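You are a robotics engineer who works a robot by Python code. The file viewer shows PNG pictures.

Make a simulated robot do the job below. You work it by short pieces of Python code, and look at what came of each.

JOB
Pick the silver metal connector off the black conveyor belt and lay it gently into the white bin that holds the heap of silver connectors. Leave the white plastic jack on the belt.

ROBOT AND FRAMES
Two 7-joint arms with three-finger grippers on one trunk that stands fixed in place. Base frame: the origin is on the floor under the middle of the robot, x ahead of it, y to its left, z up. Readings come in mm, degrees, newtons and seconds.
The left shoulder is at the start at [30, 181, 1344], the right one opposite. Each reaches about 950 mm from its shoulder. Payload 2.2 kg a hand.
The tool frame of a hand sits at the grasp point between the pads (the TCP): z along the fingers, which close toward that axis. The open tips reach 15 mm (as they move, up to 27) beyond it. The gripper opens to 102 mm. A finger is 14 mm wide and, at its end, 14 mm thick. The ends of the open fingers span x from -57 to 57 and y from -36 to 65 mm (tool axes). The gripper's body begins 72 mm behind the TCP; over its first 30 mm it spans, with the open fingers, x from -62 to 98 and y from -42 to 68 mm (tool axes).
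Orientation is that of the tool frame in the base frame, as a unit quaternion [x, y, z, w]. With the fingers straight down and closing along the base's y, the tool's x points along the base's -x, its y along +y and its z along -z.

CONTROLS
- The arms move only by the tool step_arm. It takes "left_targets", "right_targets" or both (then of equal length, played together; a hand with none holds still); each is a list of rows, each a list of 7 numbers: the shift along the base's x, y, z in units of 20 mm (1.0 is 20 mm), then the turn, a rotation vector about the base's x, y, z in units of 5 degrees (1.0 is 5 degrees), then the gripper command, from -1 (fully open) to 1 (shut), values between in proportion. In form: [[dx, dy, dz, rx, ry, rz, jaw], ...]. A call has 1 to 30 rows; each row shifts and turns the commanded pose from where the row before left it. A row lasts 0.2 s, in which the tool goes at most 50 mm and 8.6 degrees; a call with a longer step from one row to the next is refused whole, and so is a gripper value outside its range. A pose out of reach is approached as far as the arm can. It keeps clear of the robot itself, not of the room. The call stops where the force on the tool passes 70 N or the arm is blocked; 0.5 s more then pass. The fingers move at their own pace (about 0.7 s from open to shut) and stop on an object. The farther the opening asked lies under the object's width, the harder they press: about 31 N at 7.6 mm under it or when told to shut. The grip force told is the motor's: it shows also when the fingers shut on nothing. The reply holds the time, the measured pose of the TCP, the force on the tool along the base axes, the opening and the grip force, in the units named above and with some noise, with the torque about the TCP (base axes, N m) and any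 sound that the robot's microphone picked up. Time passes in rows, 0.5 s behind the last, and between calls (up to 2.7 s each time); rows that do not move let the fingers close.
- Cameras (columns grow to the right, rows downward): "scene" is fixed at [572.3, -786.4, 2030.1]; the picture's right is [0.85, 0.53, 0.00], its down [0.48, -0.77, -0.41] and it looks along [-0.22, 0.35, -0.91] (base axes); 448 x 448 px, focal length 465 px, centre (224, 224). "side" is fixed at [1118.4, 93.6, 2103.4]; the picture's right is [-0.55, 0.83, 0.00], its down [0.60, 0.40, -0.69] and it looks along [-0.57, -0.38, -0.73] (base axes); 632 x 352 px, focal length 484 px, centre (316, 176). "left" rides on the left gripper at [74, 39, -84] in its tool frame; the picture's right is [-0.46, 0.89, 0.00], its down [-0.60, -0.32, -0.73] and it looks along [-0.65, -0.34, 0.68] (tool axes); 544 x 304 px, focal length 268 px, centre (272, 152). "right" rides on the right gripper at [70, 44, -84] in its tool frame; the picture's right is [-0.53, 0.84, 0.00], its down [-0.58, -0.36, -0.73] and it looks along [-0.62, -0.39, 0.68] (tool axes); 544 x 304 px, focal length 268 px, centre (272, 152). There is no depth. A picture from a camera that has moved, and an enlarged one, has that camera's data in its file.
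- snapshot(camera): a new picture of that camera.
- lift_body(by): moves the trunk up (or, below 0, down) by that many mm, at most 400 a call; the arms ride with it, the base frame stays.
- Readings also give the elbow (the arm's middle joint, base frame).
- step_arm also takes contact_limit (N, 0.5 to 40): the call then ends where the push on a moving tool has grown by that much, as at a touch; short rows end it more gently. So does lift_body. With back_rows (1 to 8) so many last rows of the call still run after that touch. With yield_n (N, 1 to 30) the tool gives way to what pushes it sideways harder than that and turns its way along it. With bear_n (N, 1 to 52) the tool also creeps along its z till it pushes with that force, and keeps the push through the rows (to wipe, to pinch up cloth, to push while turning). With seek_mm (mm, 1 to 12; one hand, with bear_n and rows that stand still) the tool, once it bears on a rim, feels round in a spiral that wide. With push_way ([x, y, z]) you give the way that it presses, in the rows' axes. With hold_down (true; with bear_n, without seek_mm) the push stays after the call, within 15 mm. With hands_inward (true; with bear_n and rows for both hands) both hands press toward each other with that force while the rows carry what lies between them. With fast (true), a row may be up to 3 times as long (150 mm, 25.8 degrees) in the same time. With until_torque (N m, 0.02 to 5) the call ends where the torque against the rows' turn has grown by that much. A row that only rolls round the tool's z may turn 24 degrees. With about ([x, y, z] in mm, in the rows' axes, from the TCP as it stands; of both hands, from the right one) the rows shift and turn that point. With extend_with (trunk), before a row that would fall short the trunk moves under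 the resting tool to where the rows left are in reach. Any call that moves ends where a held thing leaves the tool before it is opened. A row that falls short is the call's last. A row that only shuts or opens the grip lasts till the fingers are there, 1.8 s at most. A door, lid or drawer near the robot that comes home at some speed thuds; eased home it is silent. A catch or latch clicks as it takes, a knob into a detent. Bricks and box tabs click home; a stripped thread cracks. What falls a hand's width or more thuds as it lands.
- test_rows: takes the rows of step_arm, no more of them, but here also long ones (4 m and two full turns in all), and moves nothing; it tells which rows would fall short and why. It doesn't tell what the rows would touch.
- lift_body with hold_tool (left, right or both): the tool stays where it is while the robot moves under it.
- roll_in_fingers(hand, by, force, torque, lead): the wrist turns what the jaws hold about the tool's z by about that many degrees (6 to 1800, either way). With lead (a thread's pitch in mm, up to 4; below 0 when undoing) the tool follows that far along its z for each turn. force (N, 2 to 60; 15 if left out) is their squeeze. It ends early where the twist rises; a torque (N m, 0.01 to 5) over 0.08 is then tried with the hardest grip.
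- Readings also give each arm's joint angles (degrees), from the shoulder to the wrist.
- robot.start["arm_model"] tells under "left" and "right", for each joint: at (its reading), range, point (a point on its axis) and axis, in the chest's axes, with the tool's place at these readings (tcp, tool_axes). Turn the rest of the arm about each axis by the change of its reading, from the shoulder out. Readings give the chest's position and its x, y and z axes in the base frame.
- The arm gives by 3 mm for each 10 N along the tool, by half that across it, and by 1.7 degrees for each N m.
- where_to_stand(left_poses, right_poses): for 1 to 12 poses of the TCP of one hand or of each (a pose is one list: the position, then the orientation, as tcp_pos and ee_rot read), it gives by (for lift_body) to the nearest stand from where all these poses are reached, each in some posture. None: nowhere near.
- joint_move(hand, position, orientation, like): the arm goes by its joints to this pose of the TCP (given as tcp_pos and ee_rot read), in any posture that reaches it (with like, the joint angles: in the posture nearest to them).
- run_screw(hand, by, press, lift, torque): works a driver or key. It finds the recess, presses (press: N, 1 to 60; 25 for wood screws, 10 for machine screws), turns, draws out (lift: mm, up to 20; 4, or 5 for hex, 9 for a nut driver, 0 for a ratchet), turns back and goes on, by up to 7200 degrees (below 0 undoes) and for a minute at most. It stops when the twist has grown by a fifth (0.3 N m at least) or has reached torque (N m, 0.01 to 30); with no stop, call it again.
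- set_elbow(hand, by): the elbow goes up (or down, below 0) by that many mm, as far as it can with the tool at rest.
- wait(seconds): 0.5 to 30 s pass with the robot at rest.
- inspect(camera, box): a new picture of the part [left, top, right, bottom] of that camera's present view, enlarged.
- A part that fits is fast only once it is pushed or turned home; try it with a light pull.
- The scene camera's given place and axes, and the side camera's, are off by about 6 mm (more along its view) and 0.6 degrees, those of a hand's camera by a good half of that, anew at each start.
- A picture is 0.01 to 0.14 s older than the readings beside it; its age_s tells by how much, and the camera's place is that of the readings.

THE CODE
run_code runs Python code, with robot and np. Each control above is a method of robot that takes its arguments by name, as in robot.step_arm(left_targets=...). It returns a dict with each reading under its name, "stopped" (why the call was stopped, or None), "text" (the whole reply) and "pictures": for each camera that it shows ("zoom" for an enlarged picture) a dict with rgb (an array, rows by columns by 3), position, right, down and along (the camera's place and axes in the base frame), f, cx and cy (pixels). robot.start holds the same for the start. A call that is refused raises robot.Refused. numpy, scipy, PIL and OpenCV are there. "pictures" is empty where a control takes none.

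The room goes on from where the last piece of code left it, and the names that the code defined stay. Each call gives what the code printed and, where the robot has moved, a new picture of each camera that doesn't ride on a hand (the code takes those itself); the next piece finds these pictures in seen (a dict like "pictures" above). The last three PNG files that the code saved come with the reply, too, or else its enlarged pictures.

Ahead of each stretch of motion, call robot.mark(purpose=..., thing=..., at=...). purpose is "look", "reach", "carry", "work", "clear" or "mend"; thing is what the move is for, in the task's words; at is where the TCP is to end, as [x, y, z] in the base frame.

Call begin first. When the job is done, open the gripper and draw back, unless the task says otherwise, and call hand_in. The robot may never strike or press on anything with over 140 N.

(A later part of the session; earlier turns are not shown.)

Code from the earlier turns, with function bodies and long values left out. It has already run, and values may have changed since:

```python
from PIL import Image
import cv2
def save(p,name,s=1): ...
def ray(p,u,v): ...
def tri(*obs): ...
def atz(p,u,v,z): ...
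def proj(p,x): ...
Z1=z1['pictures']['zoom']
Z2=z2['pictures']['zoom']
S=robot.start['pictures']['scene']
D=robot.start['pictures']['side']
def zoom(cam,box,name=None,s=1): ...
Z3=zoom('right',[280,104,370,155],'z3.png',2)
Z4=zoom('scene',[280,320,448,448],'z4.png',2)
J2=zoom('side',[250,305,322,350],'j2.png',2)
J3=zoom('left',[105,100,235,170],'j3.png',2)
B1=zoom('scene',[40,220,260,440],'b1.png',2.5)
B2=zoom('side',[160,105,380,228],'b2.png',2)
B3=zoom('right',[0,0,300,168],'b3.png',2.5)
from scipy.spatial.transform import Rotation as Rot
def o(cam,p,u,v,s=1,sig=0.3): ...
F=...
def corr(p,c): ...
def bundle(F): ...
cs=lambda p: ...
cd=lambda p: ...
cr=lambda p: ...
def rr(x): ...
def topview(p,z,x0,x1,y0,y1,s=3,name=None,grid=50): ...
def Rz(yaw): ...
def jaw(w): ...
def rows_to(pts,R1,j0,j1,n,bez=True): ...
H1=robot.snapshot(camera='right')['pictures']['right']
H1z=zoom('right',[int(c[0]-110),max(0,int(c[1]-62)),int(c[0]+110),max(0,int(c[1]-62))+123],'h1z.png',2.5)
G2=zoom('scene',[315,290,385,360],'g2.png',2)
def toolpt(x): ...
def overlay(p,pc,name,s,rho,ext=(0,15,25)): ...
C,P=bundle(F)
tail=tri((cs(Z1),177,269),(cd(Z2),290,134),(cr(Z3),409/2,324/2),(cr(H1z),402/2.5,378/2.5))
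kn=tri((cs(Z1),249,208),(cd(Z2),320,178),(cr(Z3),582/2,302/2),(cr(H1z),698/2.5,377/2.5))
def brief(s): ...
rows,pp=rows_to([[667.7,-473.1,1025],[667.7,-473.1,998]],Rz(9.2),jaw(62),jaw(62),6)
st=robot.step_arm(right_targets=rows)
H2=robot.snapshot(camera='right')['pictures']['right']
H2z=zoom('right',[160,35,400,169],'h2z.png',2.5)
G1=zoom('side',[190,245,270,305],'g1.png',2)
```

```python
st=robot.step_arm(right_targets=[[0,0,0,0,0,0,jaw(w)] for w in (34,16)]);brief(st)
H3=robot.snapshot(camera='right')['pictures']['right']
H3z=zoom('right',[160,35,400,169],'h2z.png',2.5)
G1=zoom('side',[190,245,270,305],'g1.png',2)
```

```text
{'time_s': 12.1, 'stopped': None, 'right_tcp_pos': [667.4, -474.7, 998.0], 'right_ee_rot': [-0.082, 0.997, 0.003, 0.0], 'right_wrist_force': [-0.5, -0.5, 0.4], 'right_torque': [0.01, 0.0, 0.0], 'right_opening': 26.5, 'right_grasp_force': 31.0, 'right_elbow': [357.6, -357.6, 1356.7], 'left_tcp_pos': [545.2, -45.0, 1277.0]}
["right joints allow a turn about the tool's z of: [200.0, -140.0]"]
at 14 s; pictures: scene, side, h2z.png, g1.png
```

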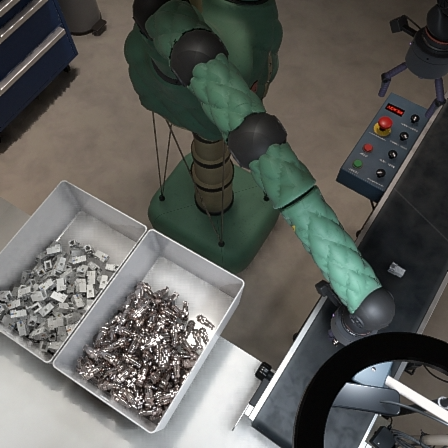

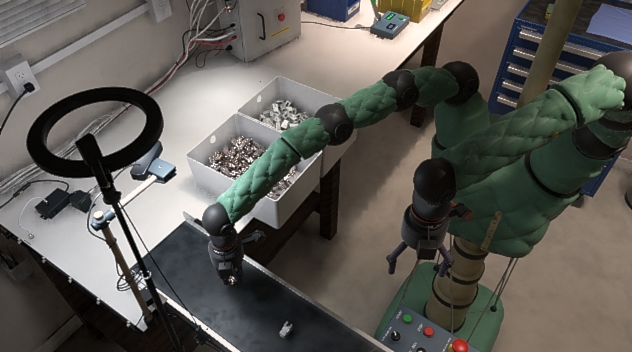

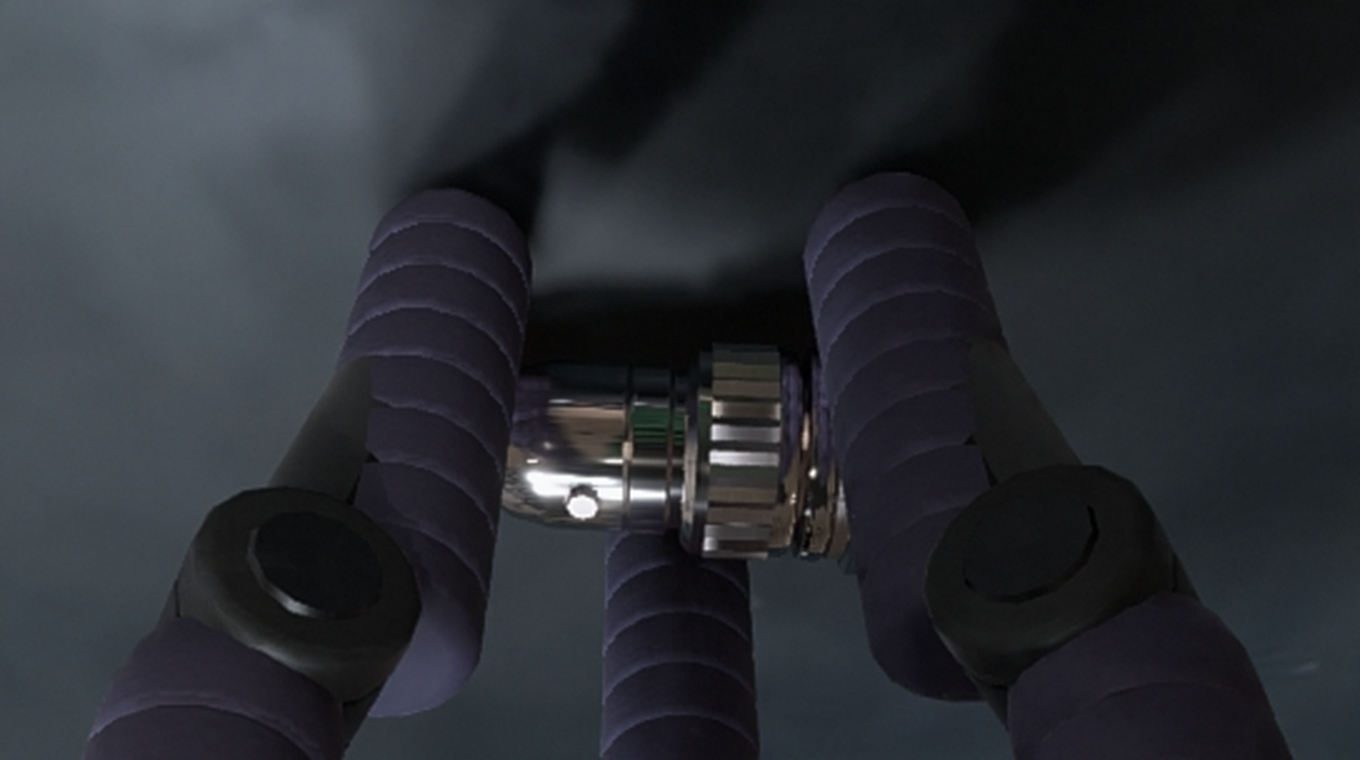

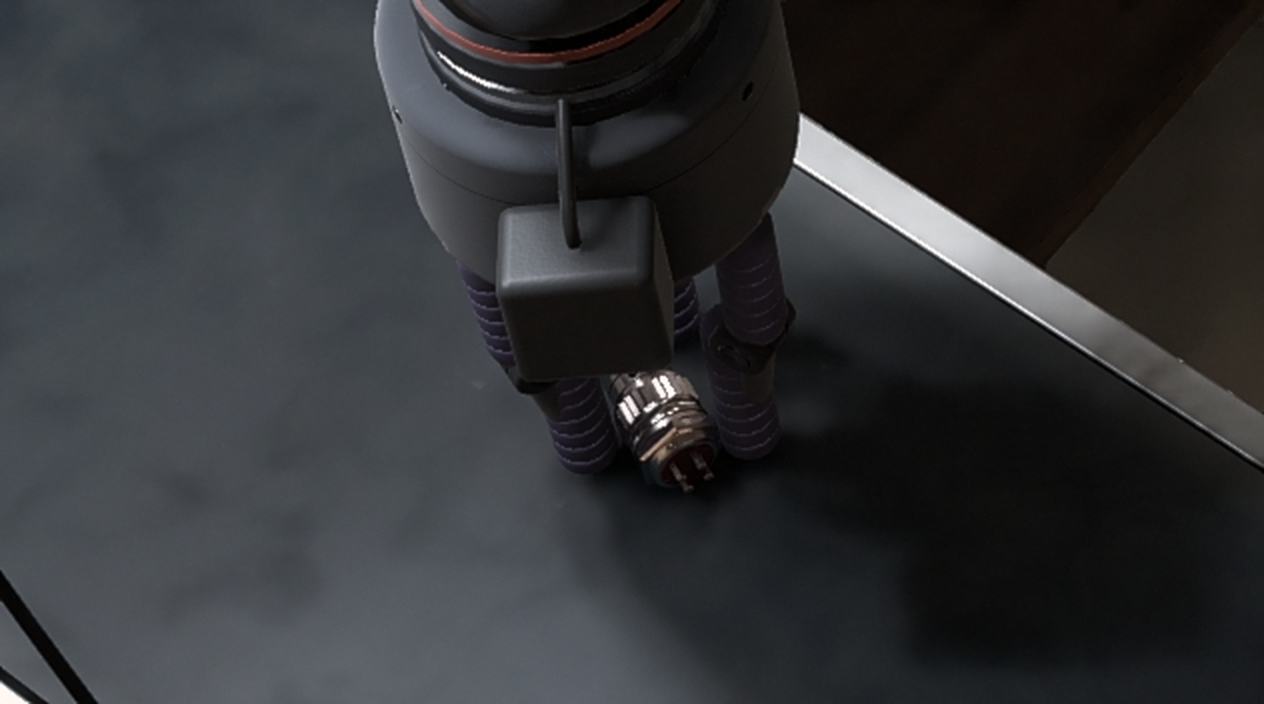

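```python
K1=zoom('scene',[110,290,210,390],'k1.png',2.5)
def warp(p,z,x0=200,x1=430,y0=-840,y1=-560,s=1):
    xs=np.arange(x0,x1,1/s);ys=np.arange(y1,y0,-1/s)
    X,Y=np.meshgrid(xs,ys);d=np.stack([X,Y,np.full_like(X,z)],-1)-p['position']
    w=d@p['along'];u=p['cx']+p['f']*(d@p['right'])/w-.5;v=p['cy']+p['f']*(d@p['down'])/w-.5
    g=cv2.GaussianBlur(cv2.cvtColor(np.asarray(p['rgb']).astype(np.uint8),cv2.COLOR_RGB2GRAY),(0,0),1.0)
    return np.log(cv2.remap(g,u.astype(np.float32),v.astype(np.float32),cv2.INTER_LINEAR).astype(np.float32)+20)
def ncc(a,b,sg=9):
    G=lambda x:cv2.GaussianBlur(x,(0,0),sg)
    a=a-cv2.GaussianBlur(a,(0,0),8);b=b-cv2.GaussianBlur(b,(0,0),8)
    return G(a*b)/np.sqrt(G(a*a)*G(b*b)+1e-4)
zs=np.arange(900,1010,2.)
sc=[]
for z in zs:
    a,b,c=warp(cs(B1),z),warp(cd(B2),z),warp(cr(B3),z)
    sc.append(ncc(a,b)+ncc(a,c)+ncc(b,c))
sc=np.array(sc);Hm=zs[sc.argmax(0)]
print('     ',list(range(220,430,20)))
for y in range(-580,-840,-20): print(y,[int(Hm[-560-y,x-200]) for x in range(220,430,20)])
ims=[topview(p,940,240,420,-780,-560,3) for p in (cs(K1),cd(B2),cr(B3))]
Image.fromarray(np.hstack(ims)).save('t.png')
```

```text
[220, 240, 260, 280, 300, 320, 340, 360, 380, 400, 420]
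-580 [900, 908, 908, 910, 1006, 980, 968, 972, 968, 970, 924]
-600 [916, 992, 996, 942, 936, 936, 968, 972, 908, 904, 916]
-620 [938, 1008, 988, 992, 934, 934, 936, 938, 958, 968, 1008]
-640 [936, 1000, 1000, 936, 934, 926, 936, 936, 936, 1008, 924]
-660 [934, 994, 944, 950, 954, 952, 952, 954, 966, 914, 990]
-680 [986, 988, 946, 946, 958, 954, 958, 962, 966, 996, 970]
-700 [942, 948, 950, 982, 984, 916, 958, 958, 968, 1004, 1008]
-720 [962, 974, 976, 978, 978, 978, 964, 904, 972, 958, 980]
-740 [966, 972, 976, 972, 978, 904, 902, 972, 960, 936, 968]
-760 [968, 974, 976, 972, 976, 974, 916, 916, 958, 1008, 968]
-780 [966, 976, 976, 976, 974, 972, 972, 980, 968, 966, 1000]
-800 [966, 900, 1006, 1008, 934, 978, 990, 984, 970, 994, 996]
-820 [928, 932, 964, 958, 962, 974, 972, 900, 912, 1000, 1006]
at 16 s; pictures: k1.png, t.png
```

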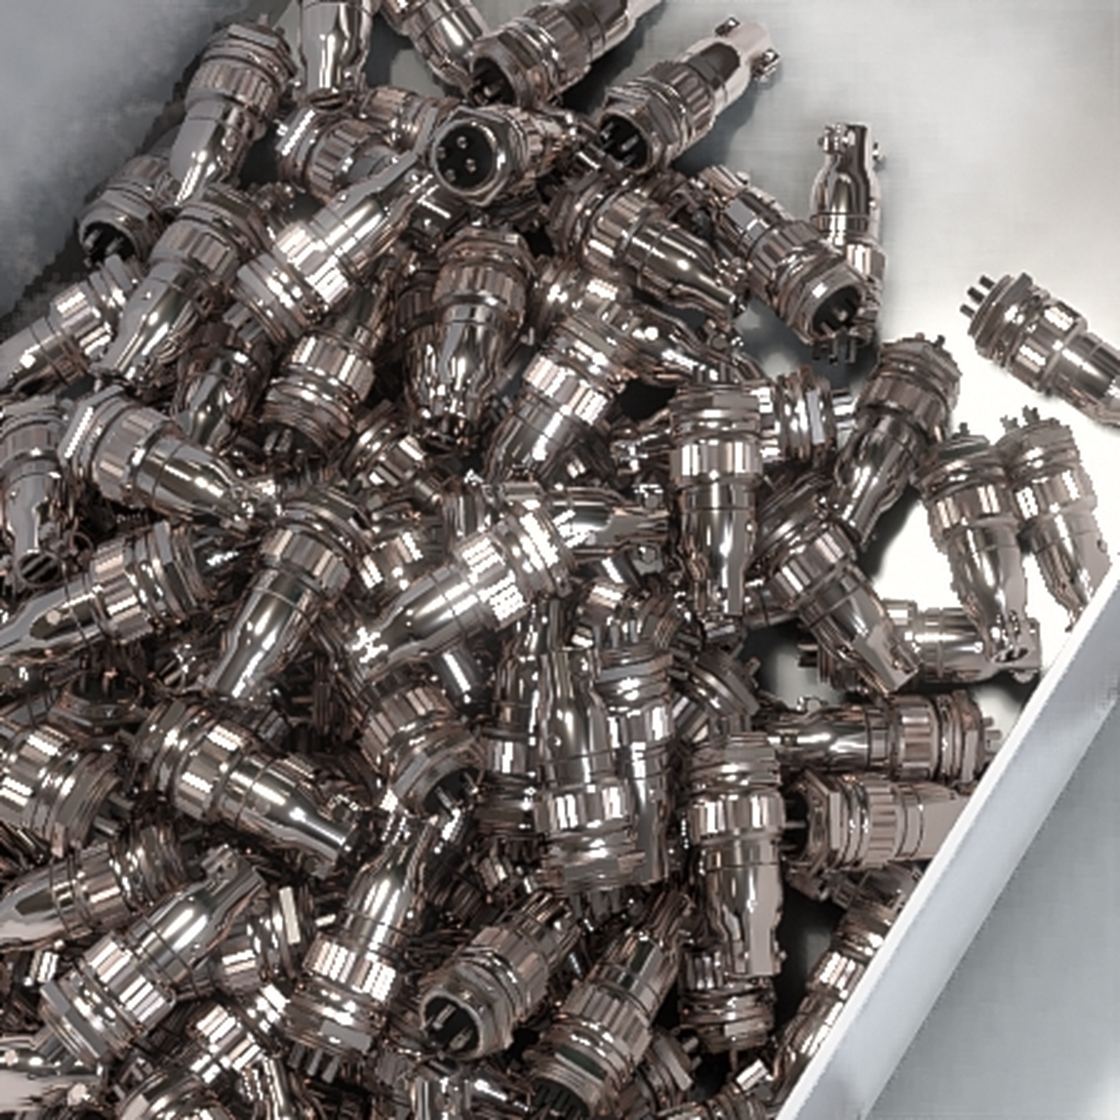

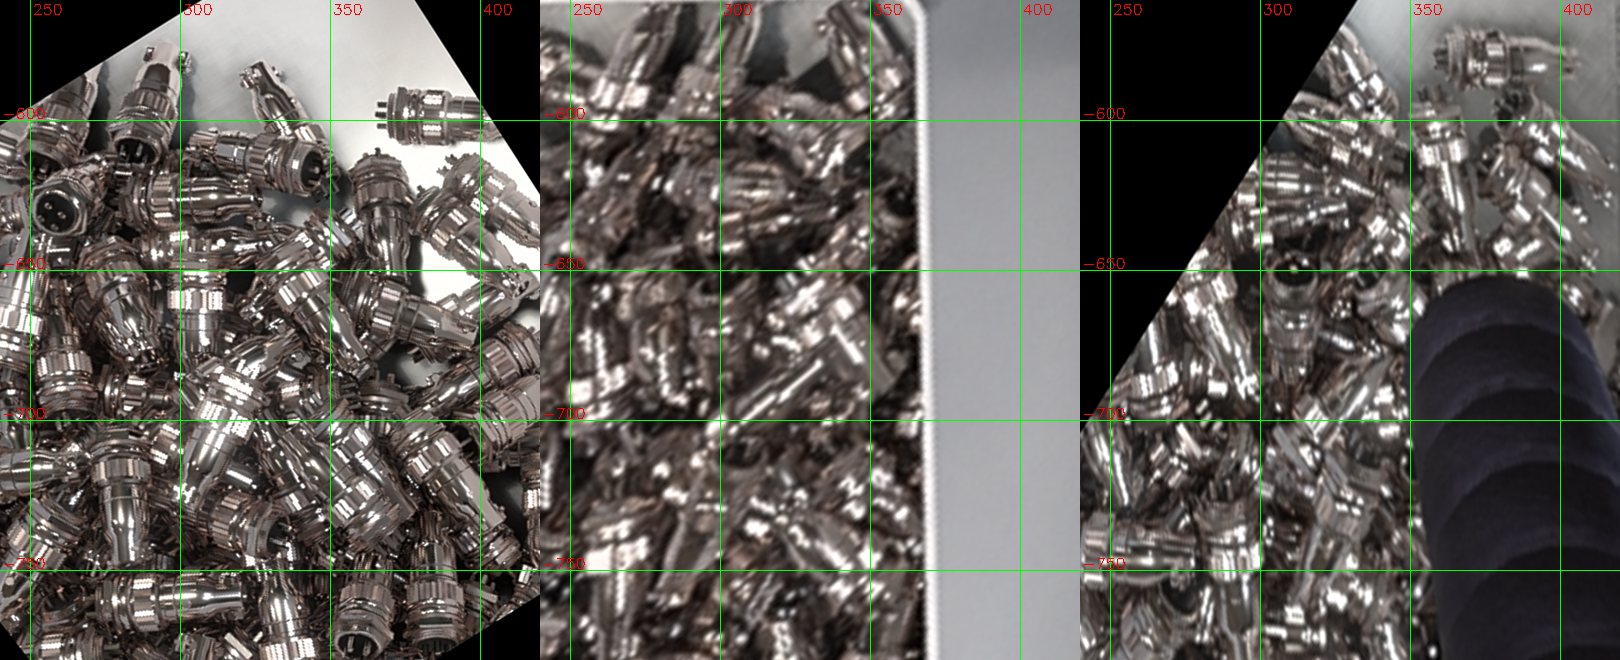

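```python
c=proj(cs(S),[305,-755,975]);print(c)
K2=zoom('scene',[int(c[0]-38),int(c[1]-38),int(c[0]+38),int(c[1]+38)])
topview(cs(K2),975,235,385,-830,-680,7,'k2.png',25)
ims=[topview(p,975,235,385,-830,-680,3.5) for p in (cs(K2),cd(B2),cr(B3))]
Image.fromarray(np.hstack(ims)).save('t.png')
c=proj(cd(D),[305,-755,975]);print(c)
K3=zoom('side',[int(c[0]-45),int(c[1]-25),int(c[0]+45),int(c[1]+25)],'k3.png',2)
```

```text
[133.26763642 357.90610058]
[239.01679601 158.01592162]
at 19 s; pictures: k2.png, t.png, k3.png
```

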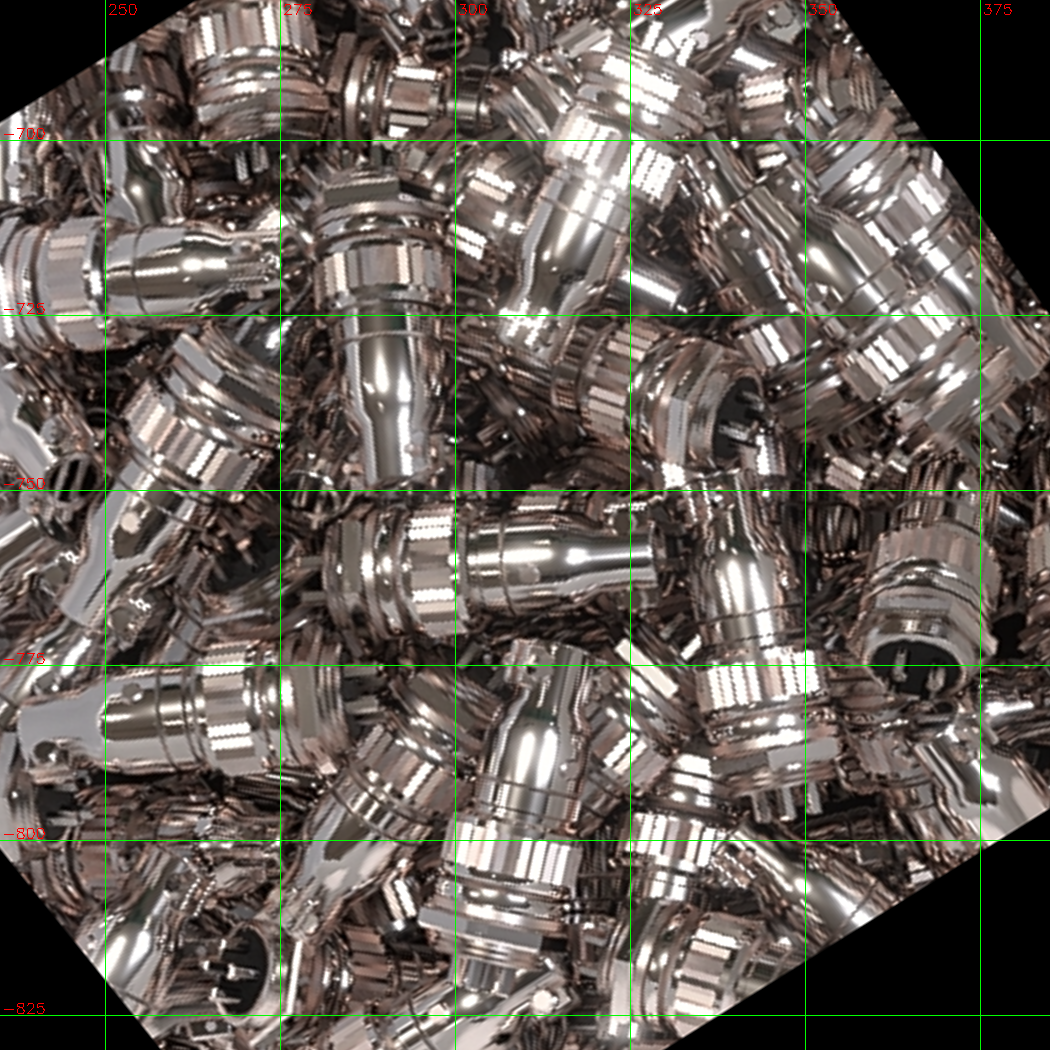

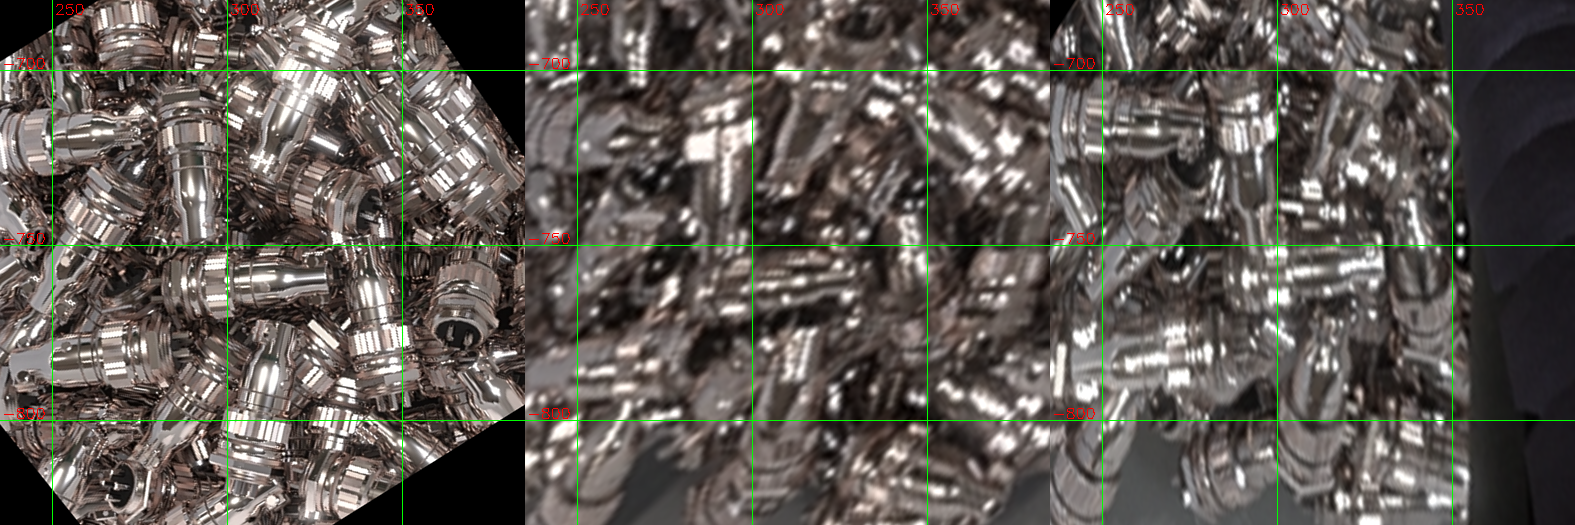

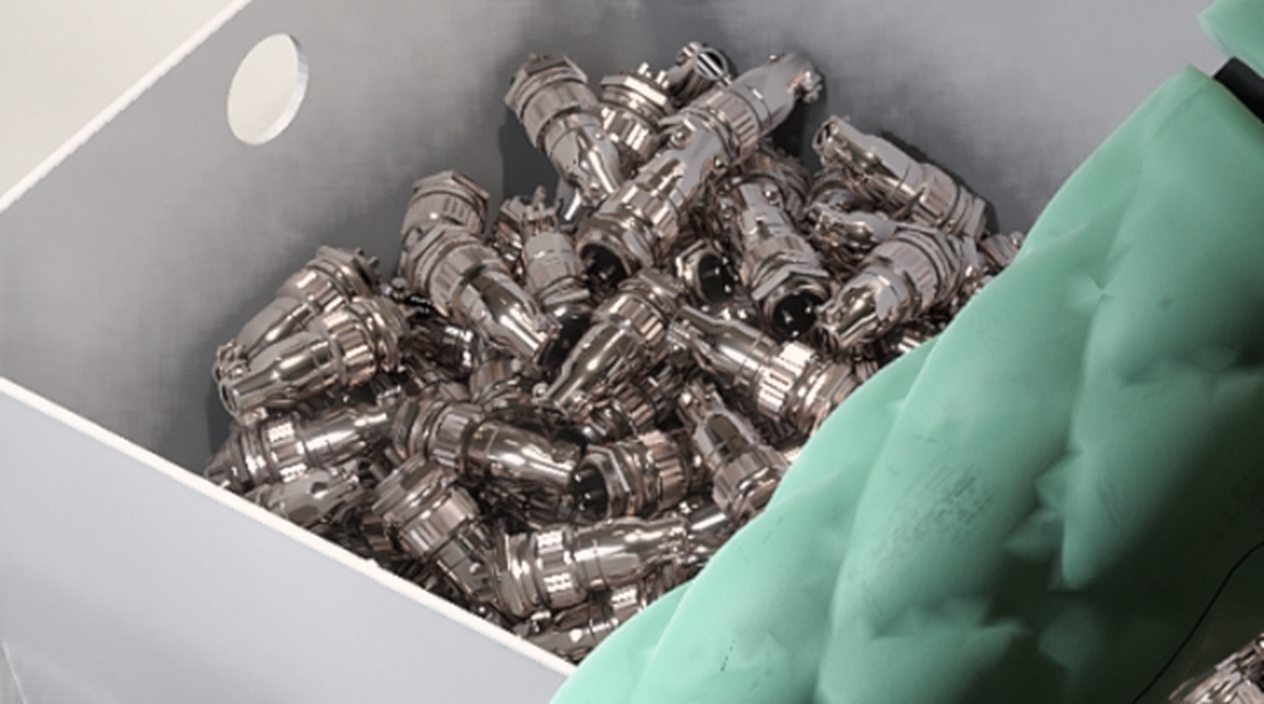

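```python
rows,pp=rows_to([[667,-474,1110],[520,-490,1120],[400,-680,1150],[319,-760,1140],[319,-760,1030]],Rz(9.3),jaw(16),jaw(16),20)
print(pp.round(),np.linalg.norm(np.diff(pp,axis=0),axis=1).max())
print('clamp clearance',min(np.linalg.norm(pp[:,:2]-c,axis=1).min() for c in ([670,-570],[625,-650])))
t=robot.test_rows(right_targets=rows)['text'];print(t)
assert 'every row' in t
robot.mark(purpose='carry',thing='silver metal connector',at=[319,-760,1008])
st=robot.step_arm(right_targets=rows);brief(st)
H4=robot.snapshot(camera='right')['pictures']['right'];save(H4,'h4.png',2)
K3=zoom('side',[194,125,284,175],'k3.png',2)
```

```text
[[ 667. -475.  998.]
 [ 667. -475. 1001.]
 [ 666. -475. 1012.]
 [ 662. -475. 1028.]
 [ 652. -478. 1049.]
 [ 633. -485. 1069.]
 [ 607. -497. 1086.]
 [ 576. -515. 1100.]
 [ 544. -537. 1111.]
 [ 511. -563. 1118.]
 [ 478. -592. 1124.]
 [ 446. -623. 1126.]
 [ 416. -654. 1126.]
 [ 388. -683. 1122.]
 [ 363. -711. 1114.]
 [ 343. -734. 1100.]
 [ 329. -749. 1081.]
 [ 322. -757. 1060.]
 [ 320. -759. 1044.]
 [ 319. -760. 1033.]
 [ 319. -760. 1030.]] 44.14419213373419
clamp clearance 92.93900403797356
every row is in reach
{'time_s': 25.9, 'stopped': None, 'right_tcp_pos': [318.9, -760.0, 1028.4], 'right_ee_rot': [-0.081, 0.997, -0.001, -0.002], 'right_wrist_force': [-0.4, 0.0, -0.5], 'right_torque': [0.0, -0.02, 0.0], 'right_opening': 26.5, 'right_grasp_force': 30.9, 'right_elbow': [163.9, -508.4, 1447.3], 'left_tcp_pos': [545.1, -45.0, 1277.0]}
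["right joints allow a turn about the tool's z of: [240.0, -100.0]"]
at 27 s; pictures: scene, side, h4.png, k3.png
```

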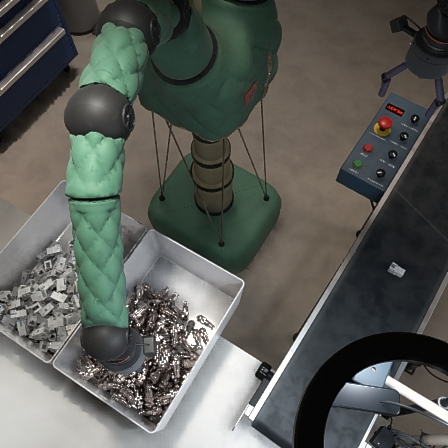

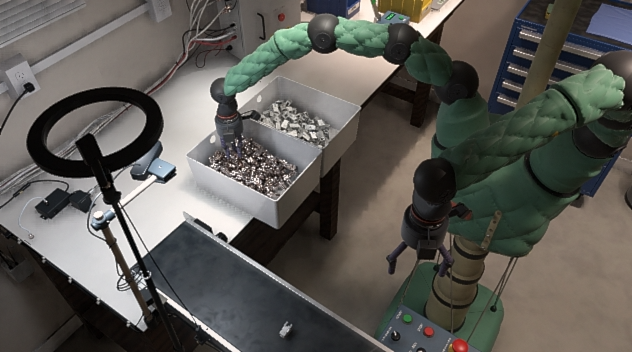

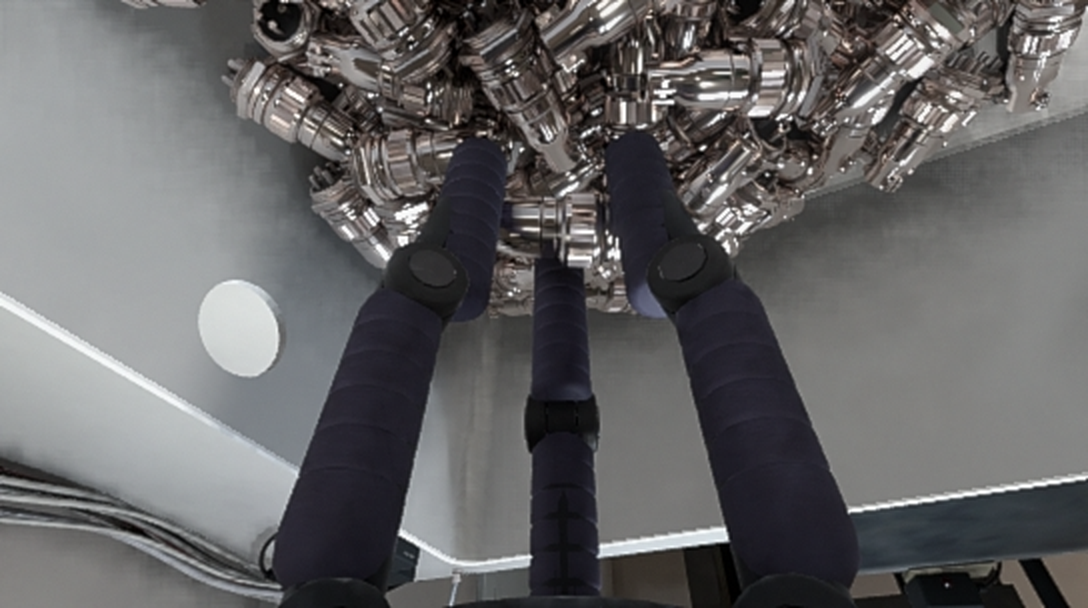

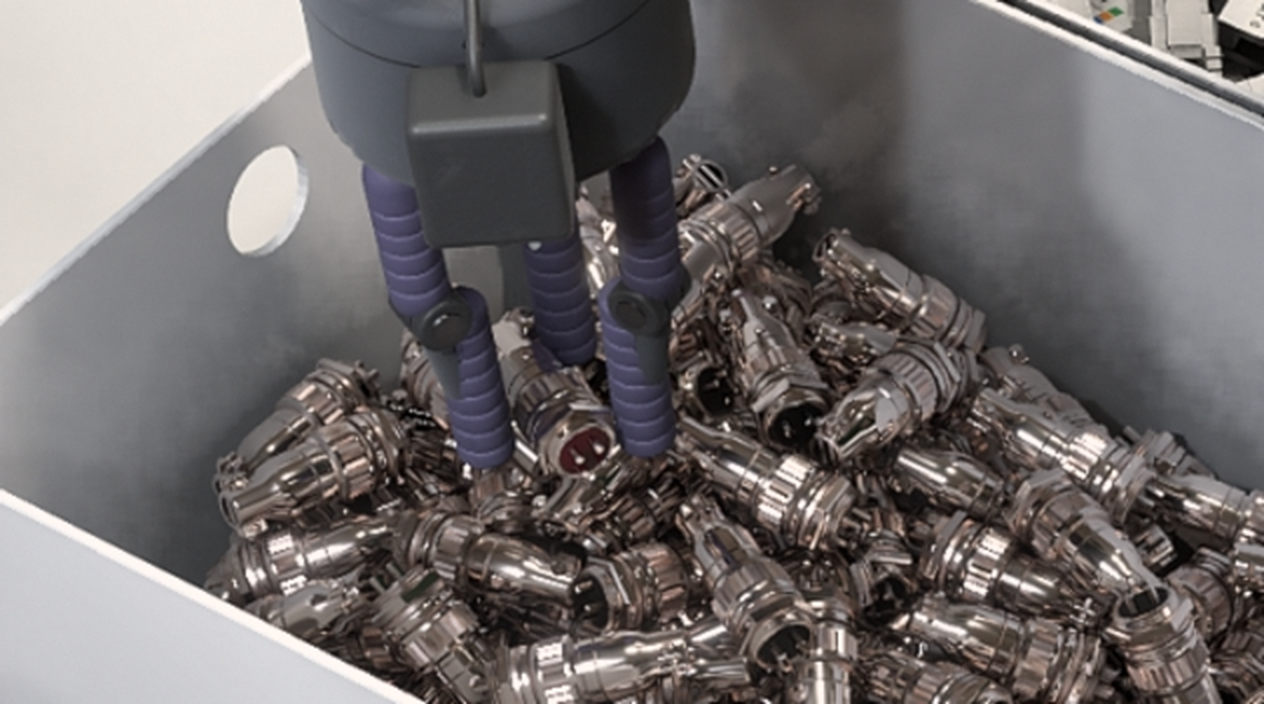

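```python
st=robot.step_arm(right_targets=[[0,0,-3/20,0,0,0,jaw(16)]]*14,contact_limit=2.0);brief(st)
H5=robot.snapshot(camera='right')['pictures']['right'];save(H5,'h4.png',2)
K3=zoom('side',[194,125,284,175],'k3.png',2)
```

```text
{'time_s': 31.4, 'stopped': "stopped in row 9 (right hand): the force on the tool changed by as much as was asked; the commanded pose now lies on the row's line, as far along as the tool got", 'right_tcp_pos': [319.6, -758.6, 1008.6], 'right_ee_rot': [-0.081, 0.997, -0.001, -0.003], 'right_wrist_force': [0.4, 0.2, 0.9], 'right_torque': [-0.03, 0.01, -0.01], 'right_opening': 26.5, 'right_grasp_force': 31.2, 'right_elbow': [169.3, -510.6, 1435.8], 'left_tcp_pos': [545.2, -45.4, 1276.9]}
["right joints allow a turn about the tool's z of: [240.0, -100.0]", "stopped in row 9 (right hand): the force on the tool changed by as much as was asked; the commanded pose now lies on the row's line, as far along as the tool got"]
at 33 s; pictures: scene, side, h4.png, k3.png
```

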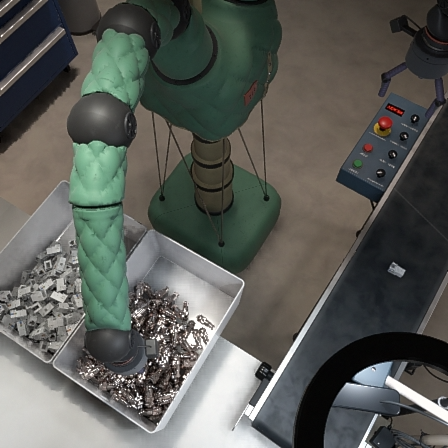

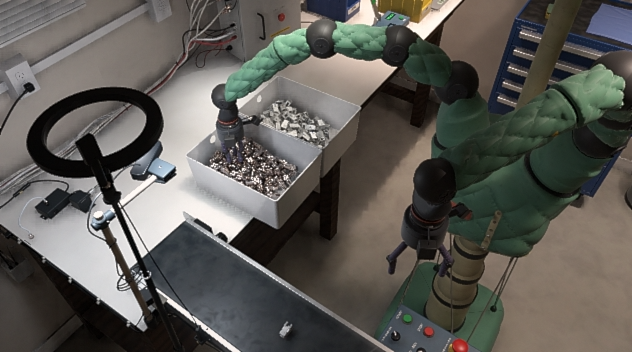

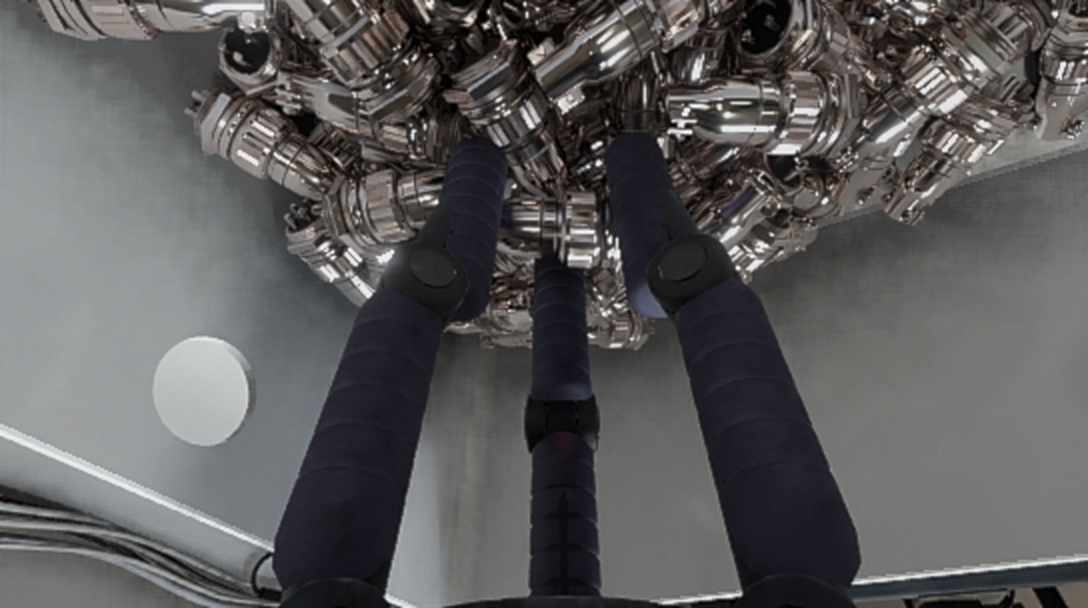

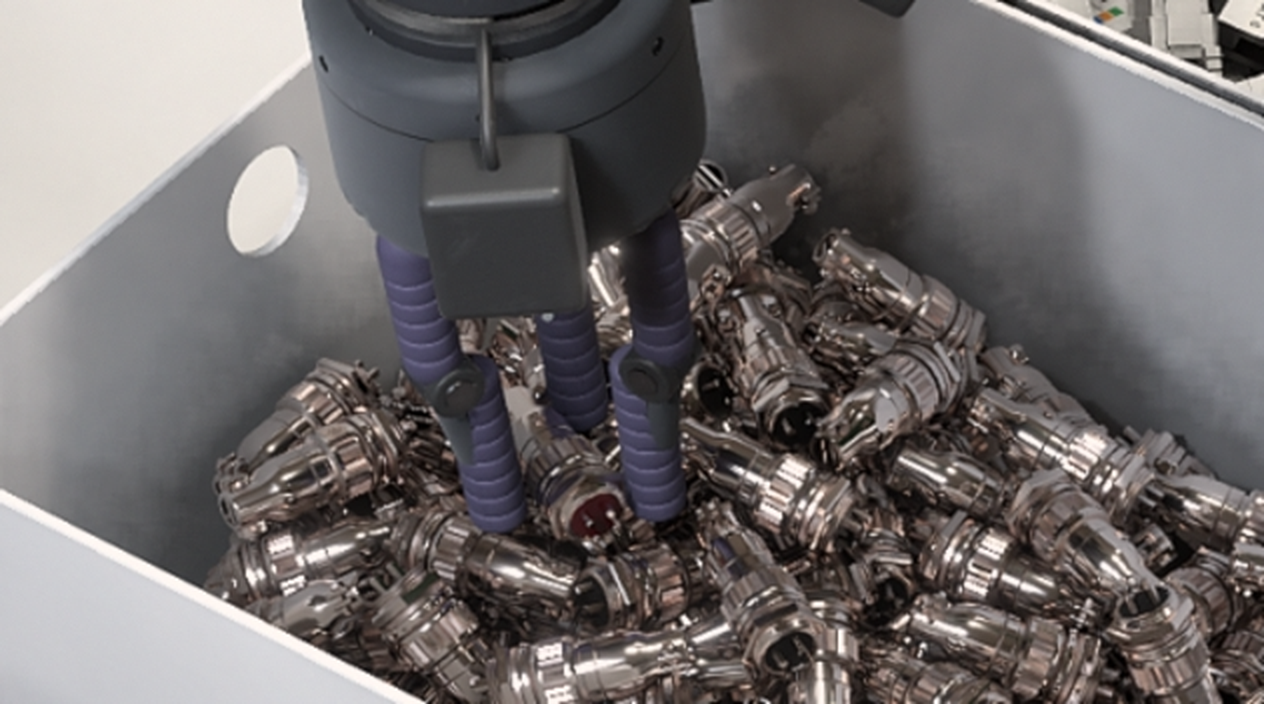

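```python
robot.mark(purpose='clear',thing='silver metal connector',at=[322,-715,1180])
st=robot.step_arm(right_targets=[[0,0,0,0,0,0,jaw(w)] for w in (30,42)]);brief(st)
H6=robot.snapshot(camera='right')['pictures']['right'];save(H6,'h4.png',2)
K3=zoom('side',[194,125,284,175],'k3.png',2)
```

```text
{'time_s': 34.1, 'stopped': None, 'right_tcp_pos': [319.9, -760.2, 1008.6], 'right_ee_rot': [-0.078, 0.997, -0.001, -0.003], 'right_wrist_force': [0.6, -0.6, -0.4], 'right_torque': [0.03, 0.0, 0.02], 'right_opening': 39.4, 'right_grasp_force': 0.2, 'right_elbow': [167.6, -506.3, 1431.8], 'left_tcp_pos': [545.2, -45.0, 1277.0]}
["right joints allow a turn about the tool's z of: [240.0, -100.0]"]
at 34 s; pictures: scene, side, h4.png, k3.png
```

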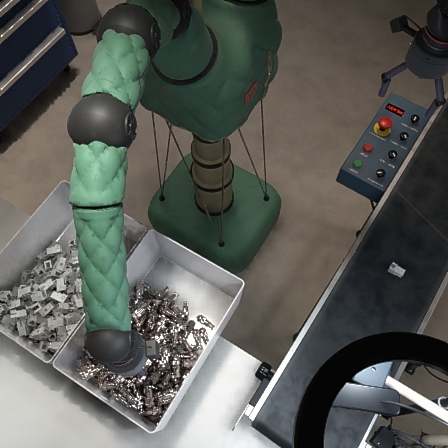

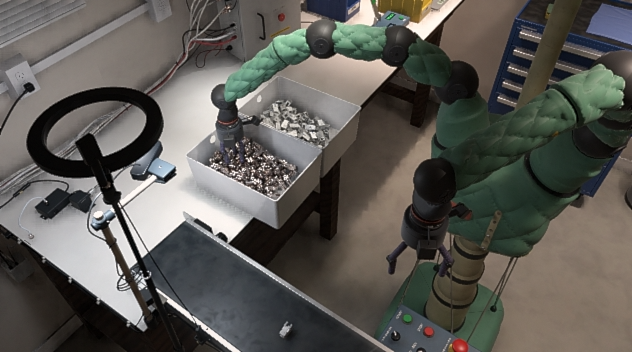

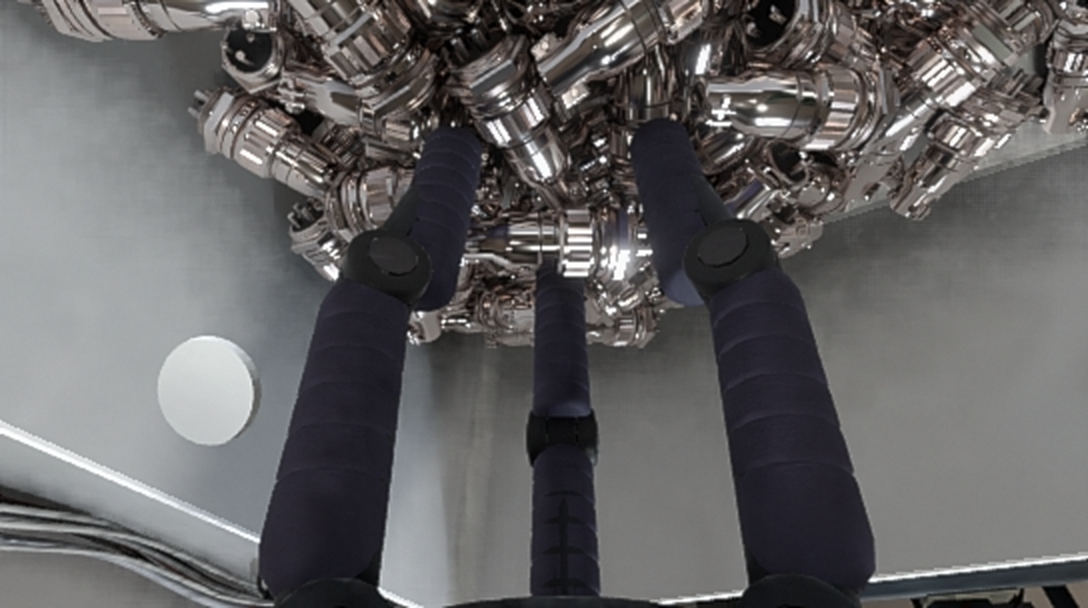

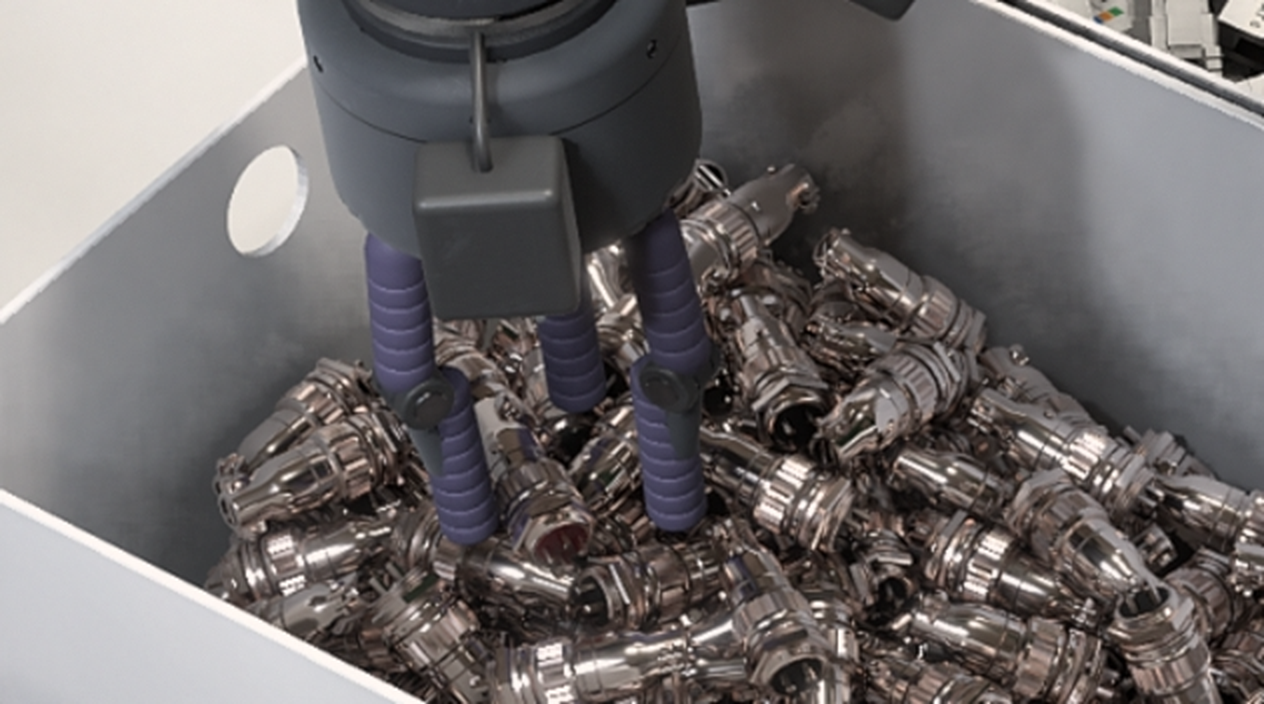

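```python
H7=zoom('right',[140,20,460,199],'h4.png',2.5)
K4=zoom('side',[194,130,284,180],'k3.png',2)
```

```text
at 34 s; pictures: h4.png, k3.png
```

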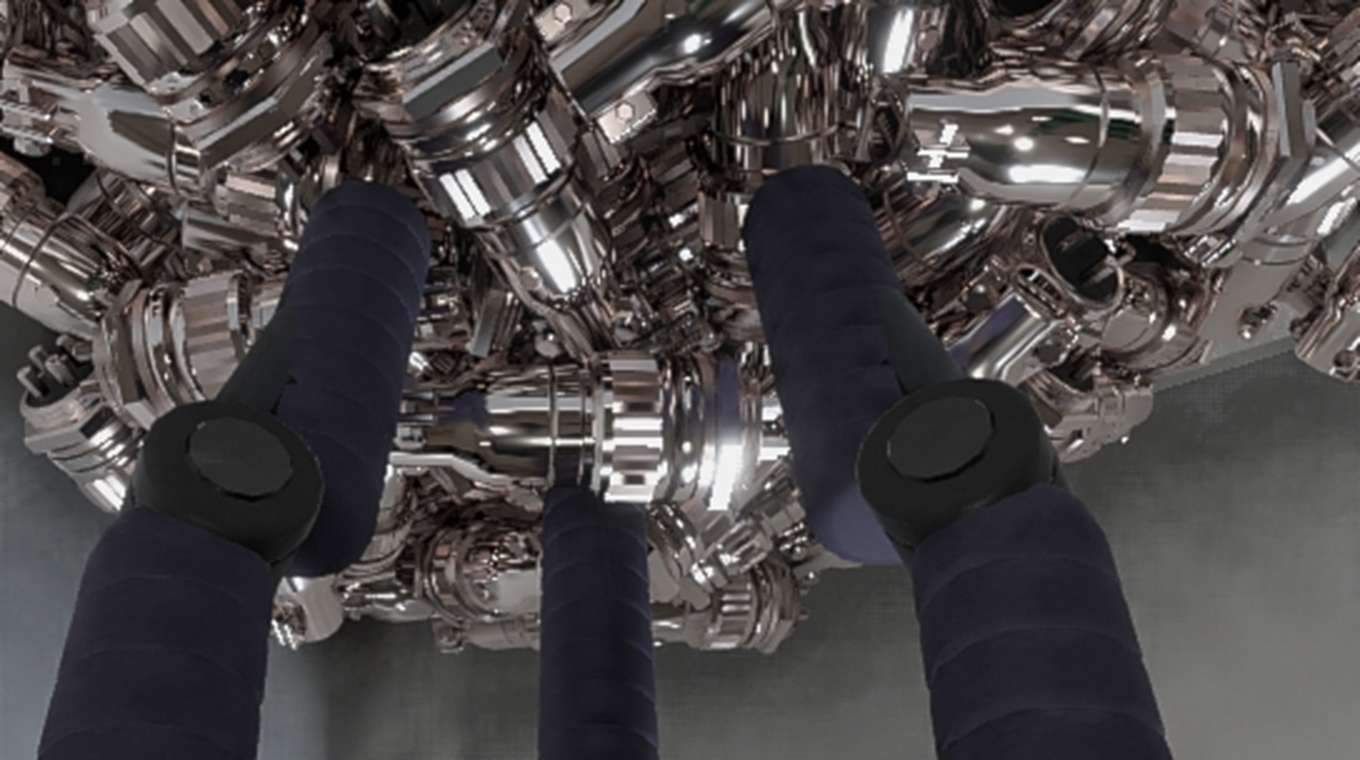

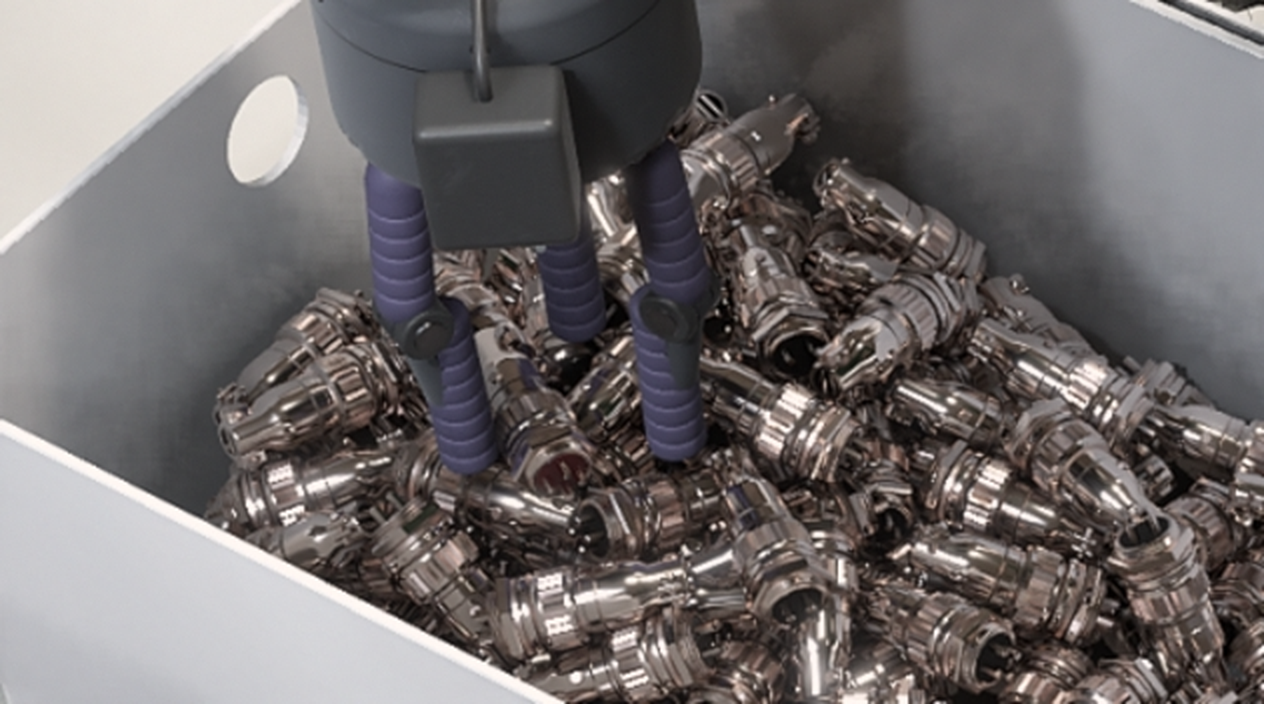

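```python
rows,pp=rows_to([[320,-760,1080],[320,-758,1140],[322,-715,1180]],None,jaw(42),jaw(42),13)
for i,r in enumerate(rows):
    r[6]=jaw(float(np.interp(pp[i+1][2],[1035,1150],[42,102])))
print(pp.round(1))
robot.mark(purpose='clear',thing='silver metal connector',at=[322,-715,1180])
st=robot.step_arm(right_targets=rows);brief(st)
K5=zoom('side',[194,130,284,180],'k3.png',2)
J4=zoom('scene',[365,238,429,302],'j1.png',1)
B4=zoom('side',[160,105,380,228],'b2.png',2)
```

```text
[[ 319.9 -760.2 1008.6]
 [ 319.9 -760.2 1011.3]
 [ 319.9 -760.2 1019.1]
 [ 319.9 -760.  1031.6]
 [ 320.  -759.6 1048.1]
 [ 320.  -758.6 1067.5]
 [ 320.1 -756.5 1088.8]
 [ 320.3 -752.7 1110.5]
 [ 320.5 -746.8 1131. ]
 [ 320.9 -738.9 1148.8]
 [ 321.3 -730.2 1162.8]
 [ 321.7 -722.3 1172.6]
 [ 321.9 -716.9 1178.2]
 [ 322.  -715.  1180. ]]
{'time_s': 37.1, 'stopped': None, 'right_tcp_pos': [321.7, -714.8, 1180.7], 'right_ee_rot': [-0.077, 0.997, -0.005, -0.003], 'right_wrist_force': [0.1, 0.6, 0.3], 'right_torque': [-0.02, -0.02, -0.01], 'right_opening': 99.5, 'right_grasp_force': 0.1, 'right_elbow': [138.7, -451.8, 1564.7], 'left_tcp_pos': [545.1, -45.0, 1277.0]}
["right joints allow a turn about the tool's z of: [230.0, -110.0]"]
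at 37 s; pictures: scene, side, k3.png, j1.png, b2.png
```

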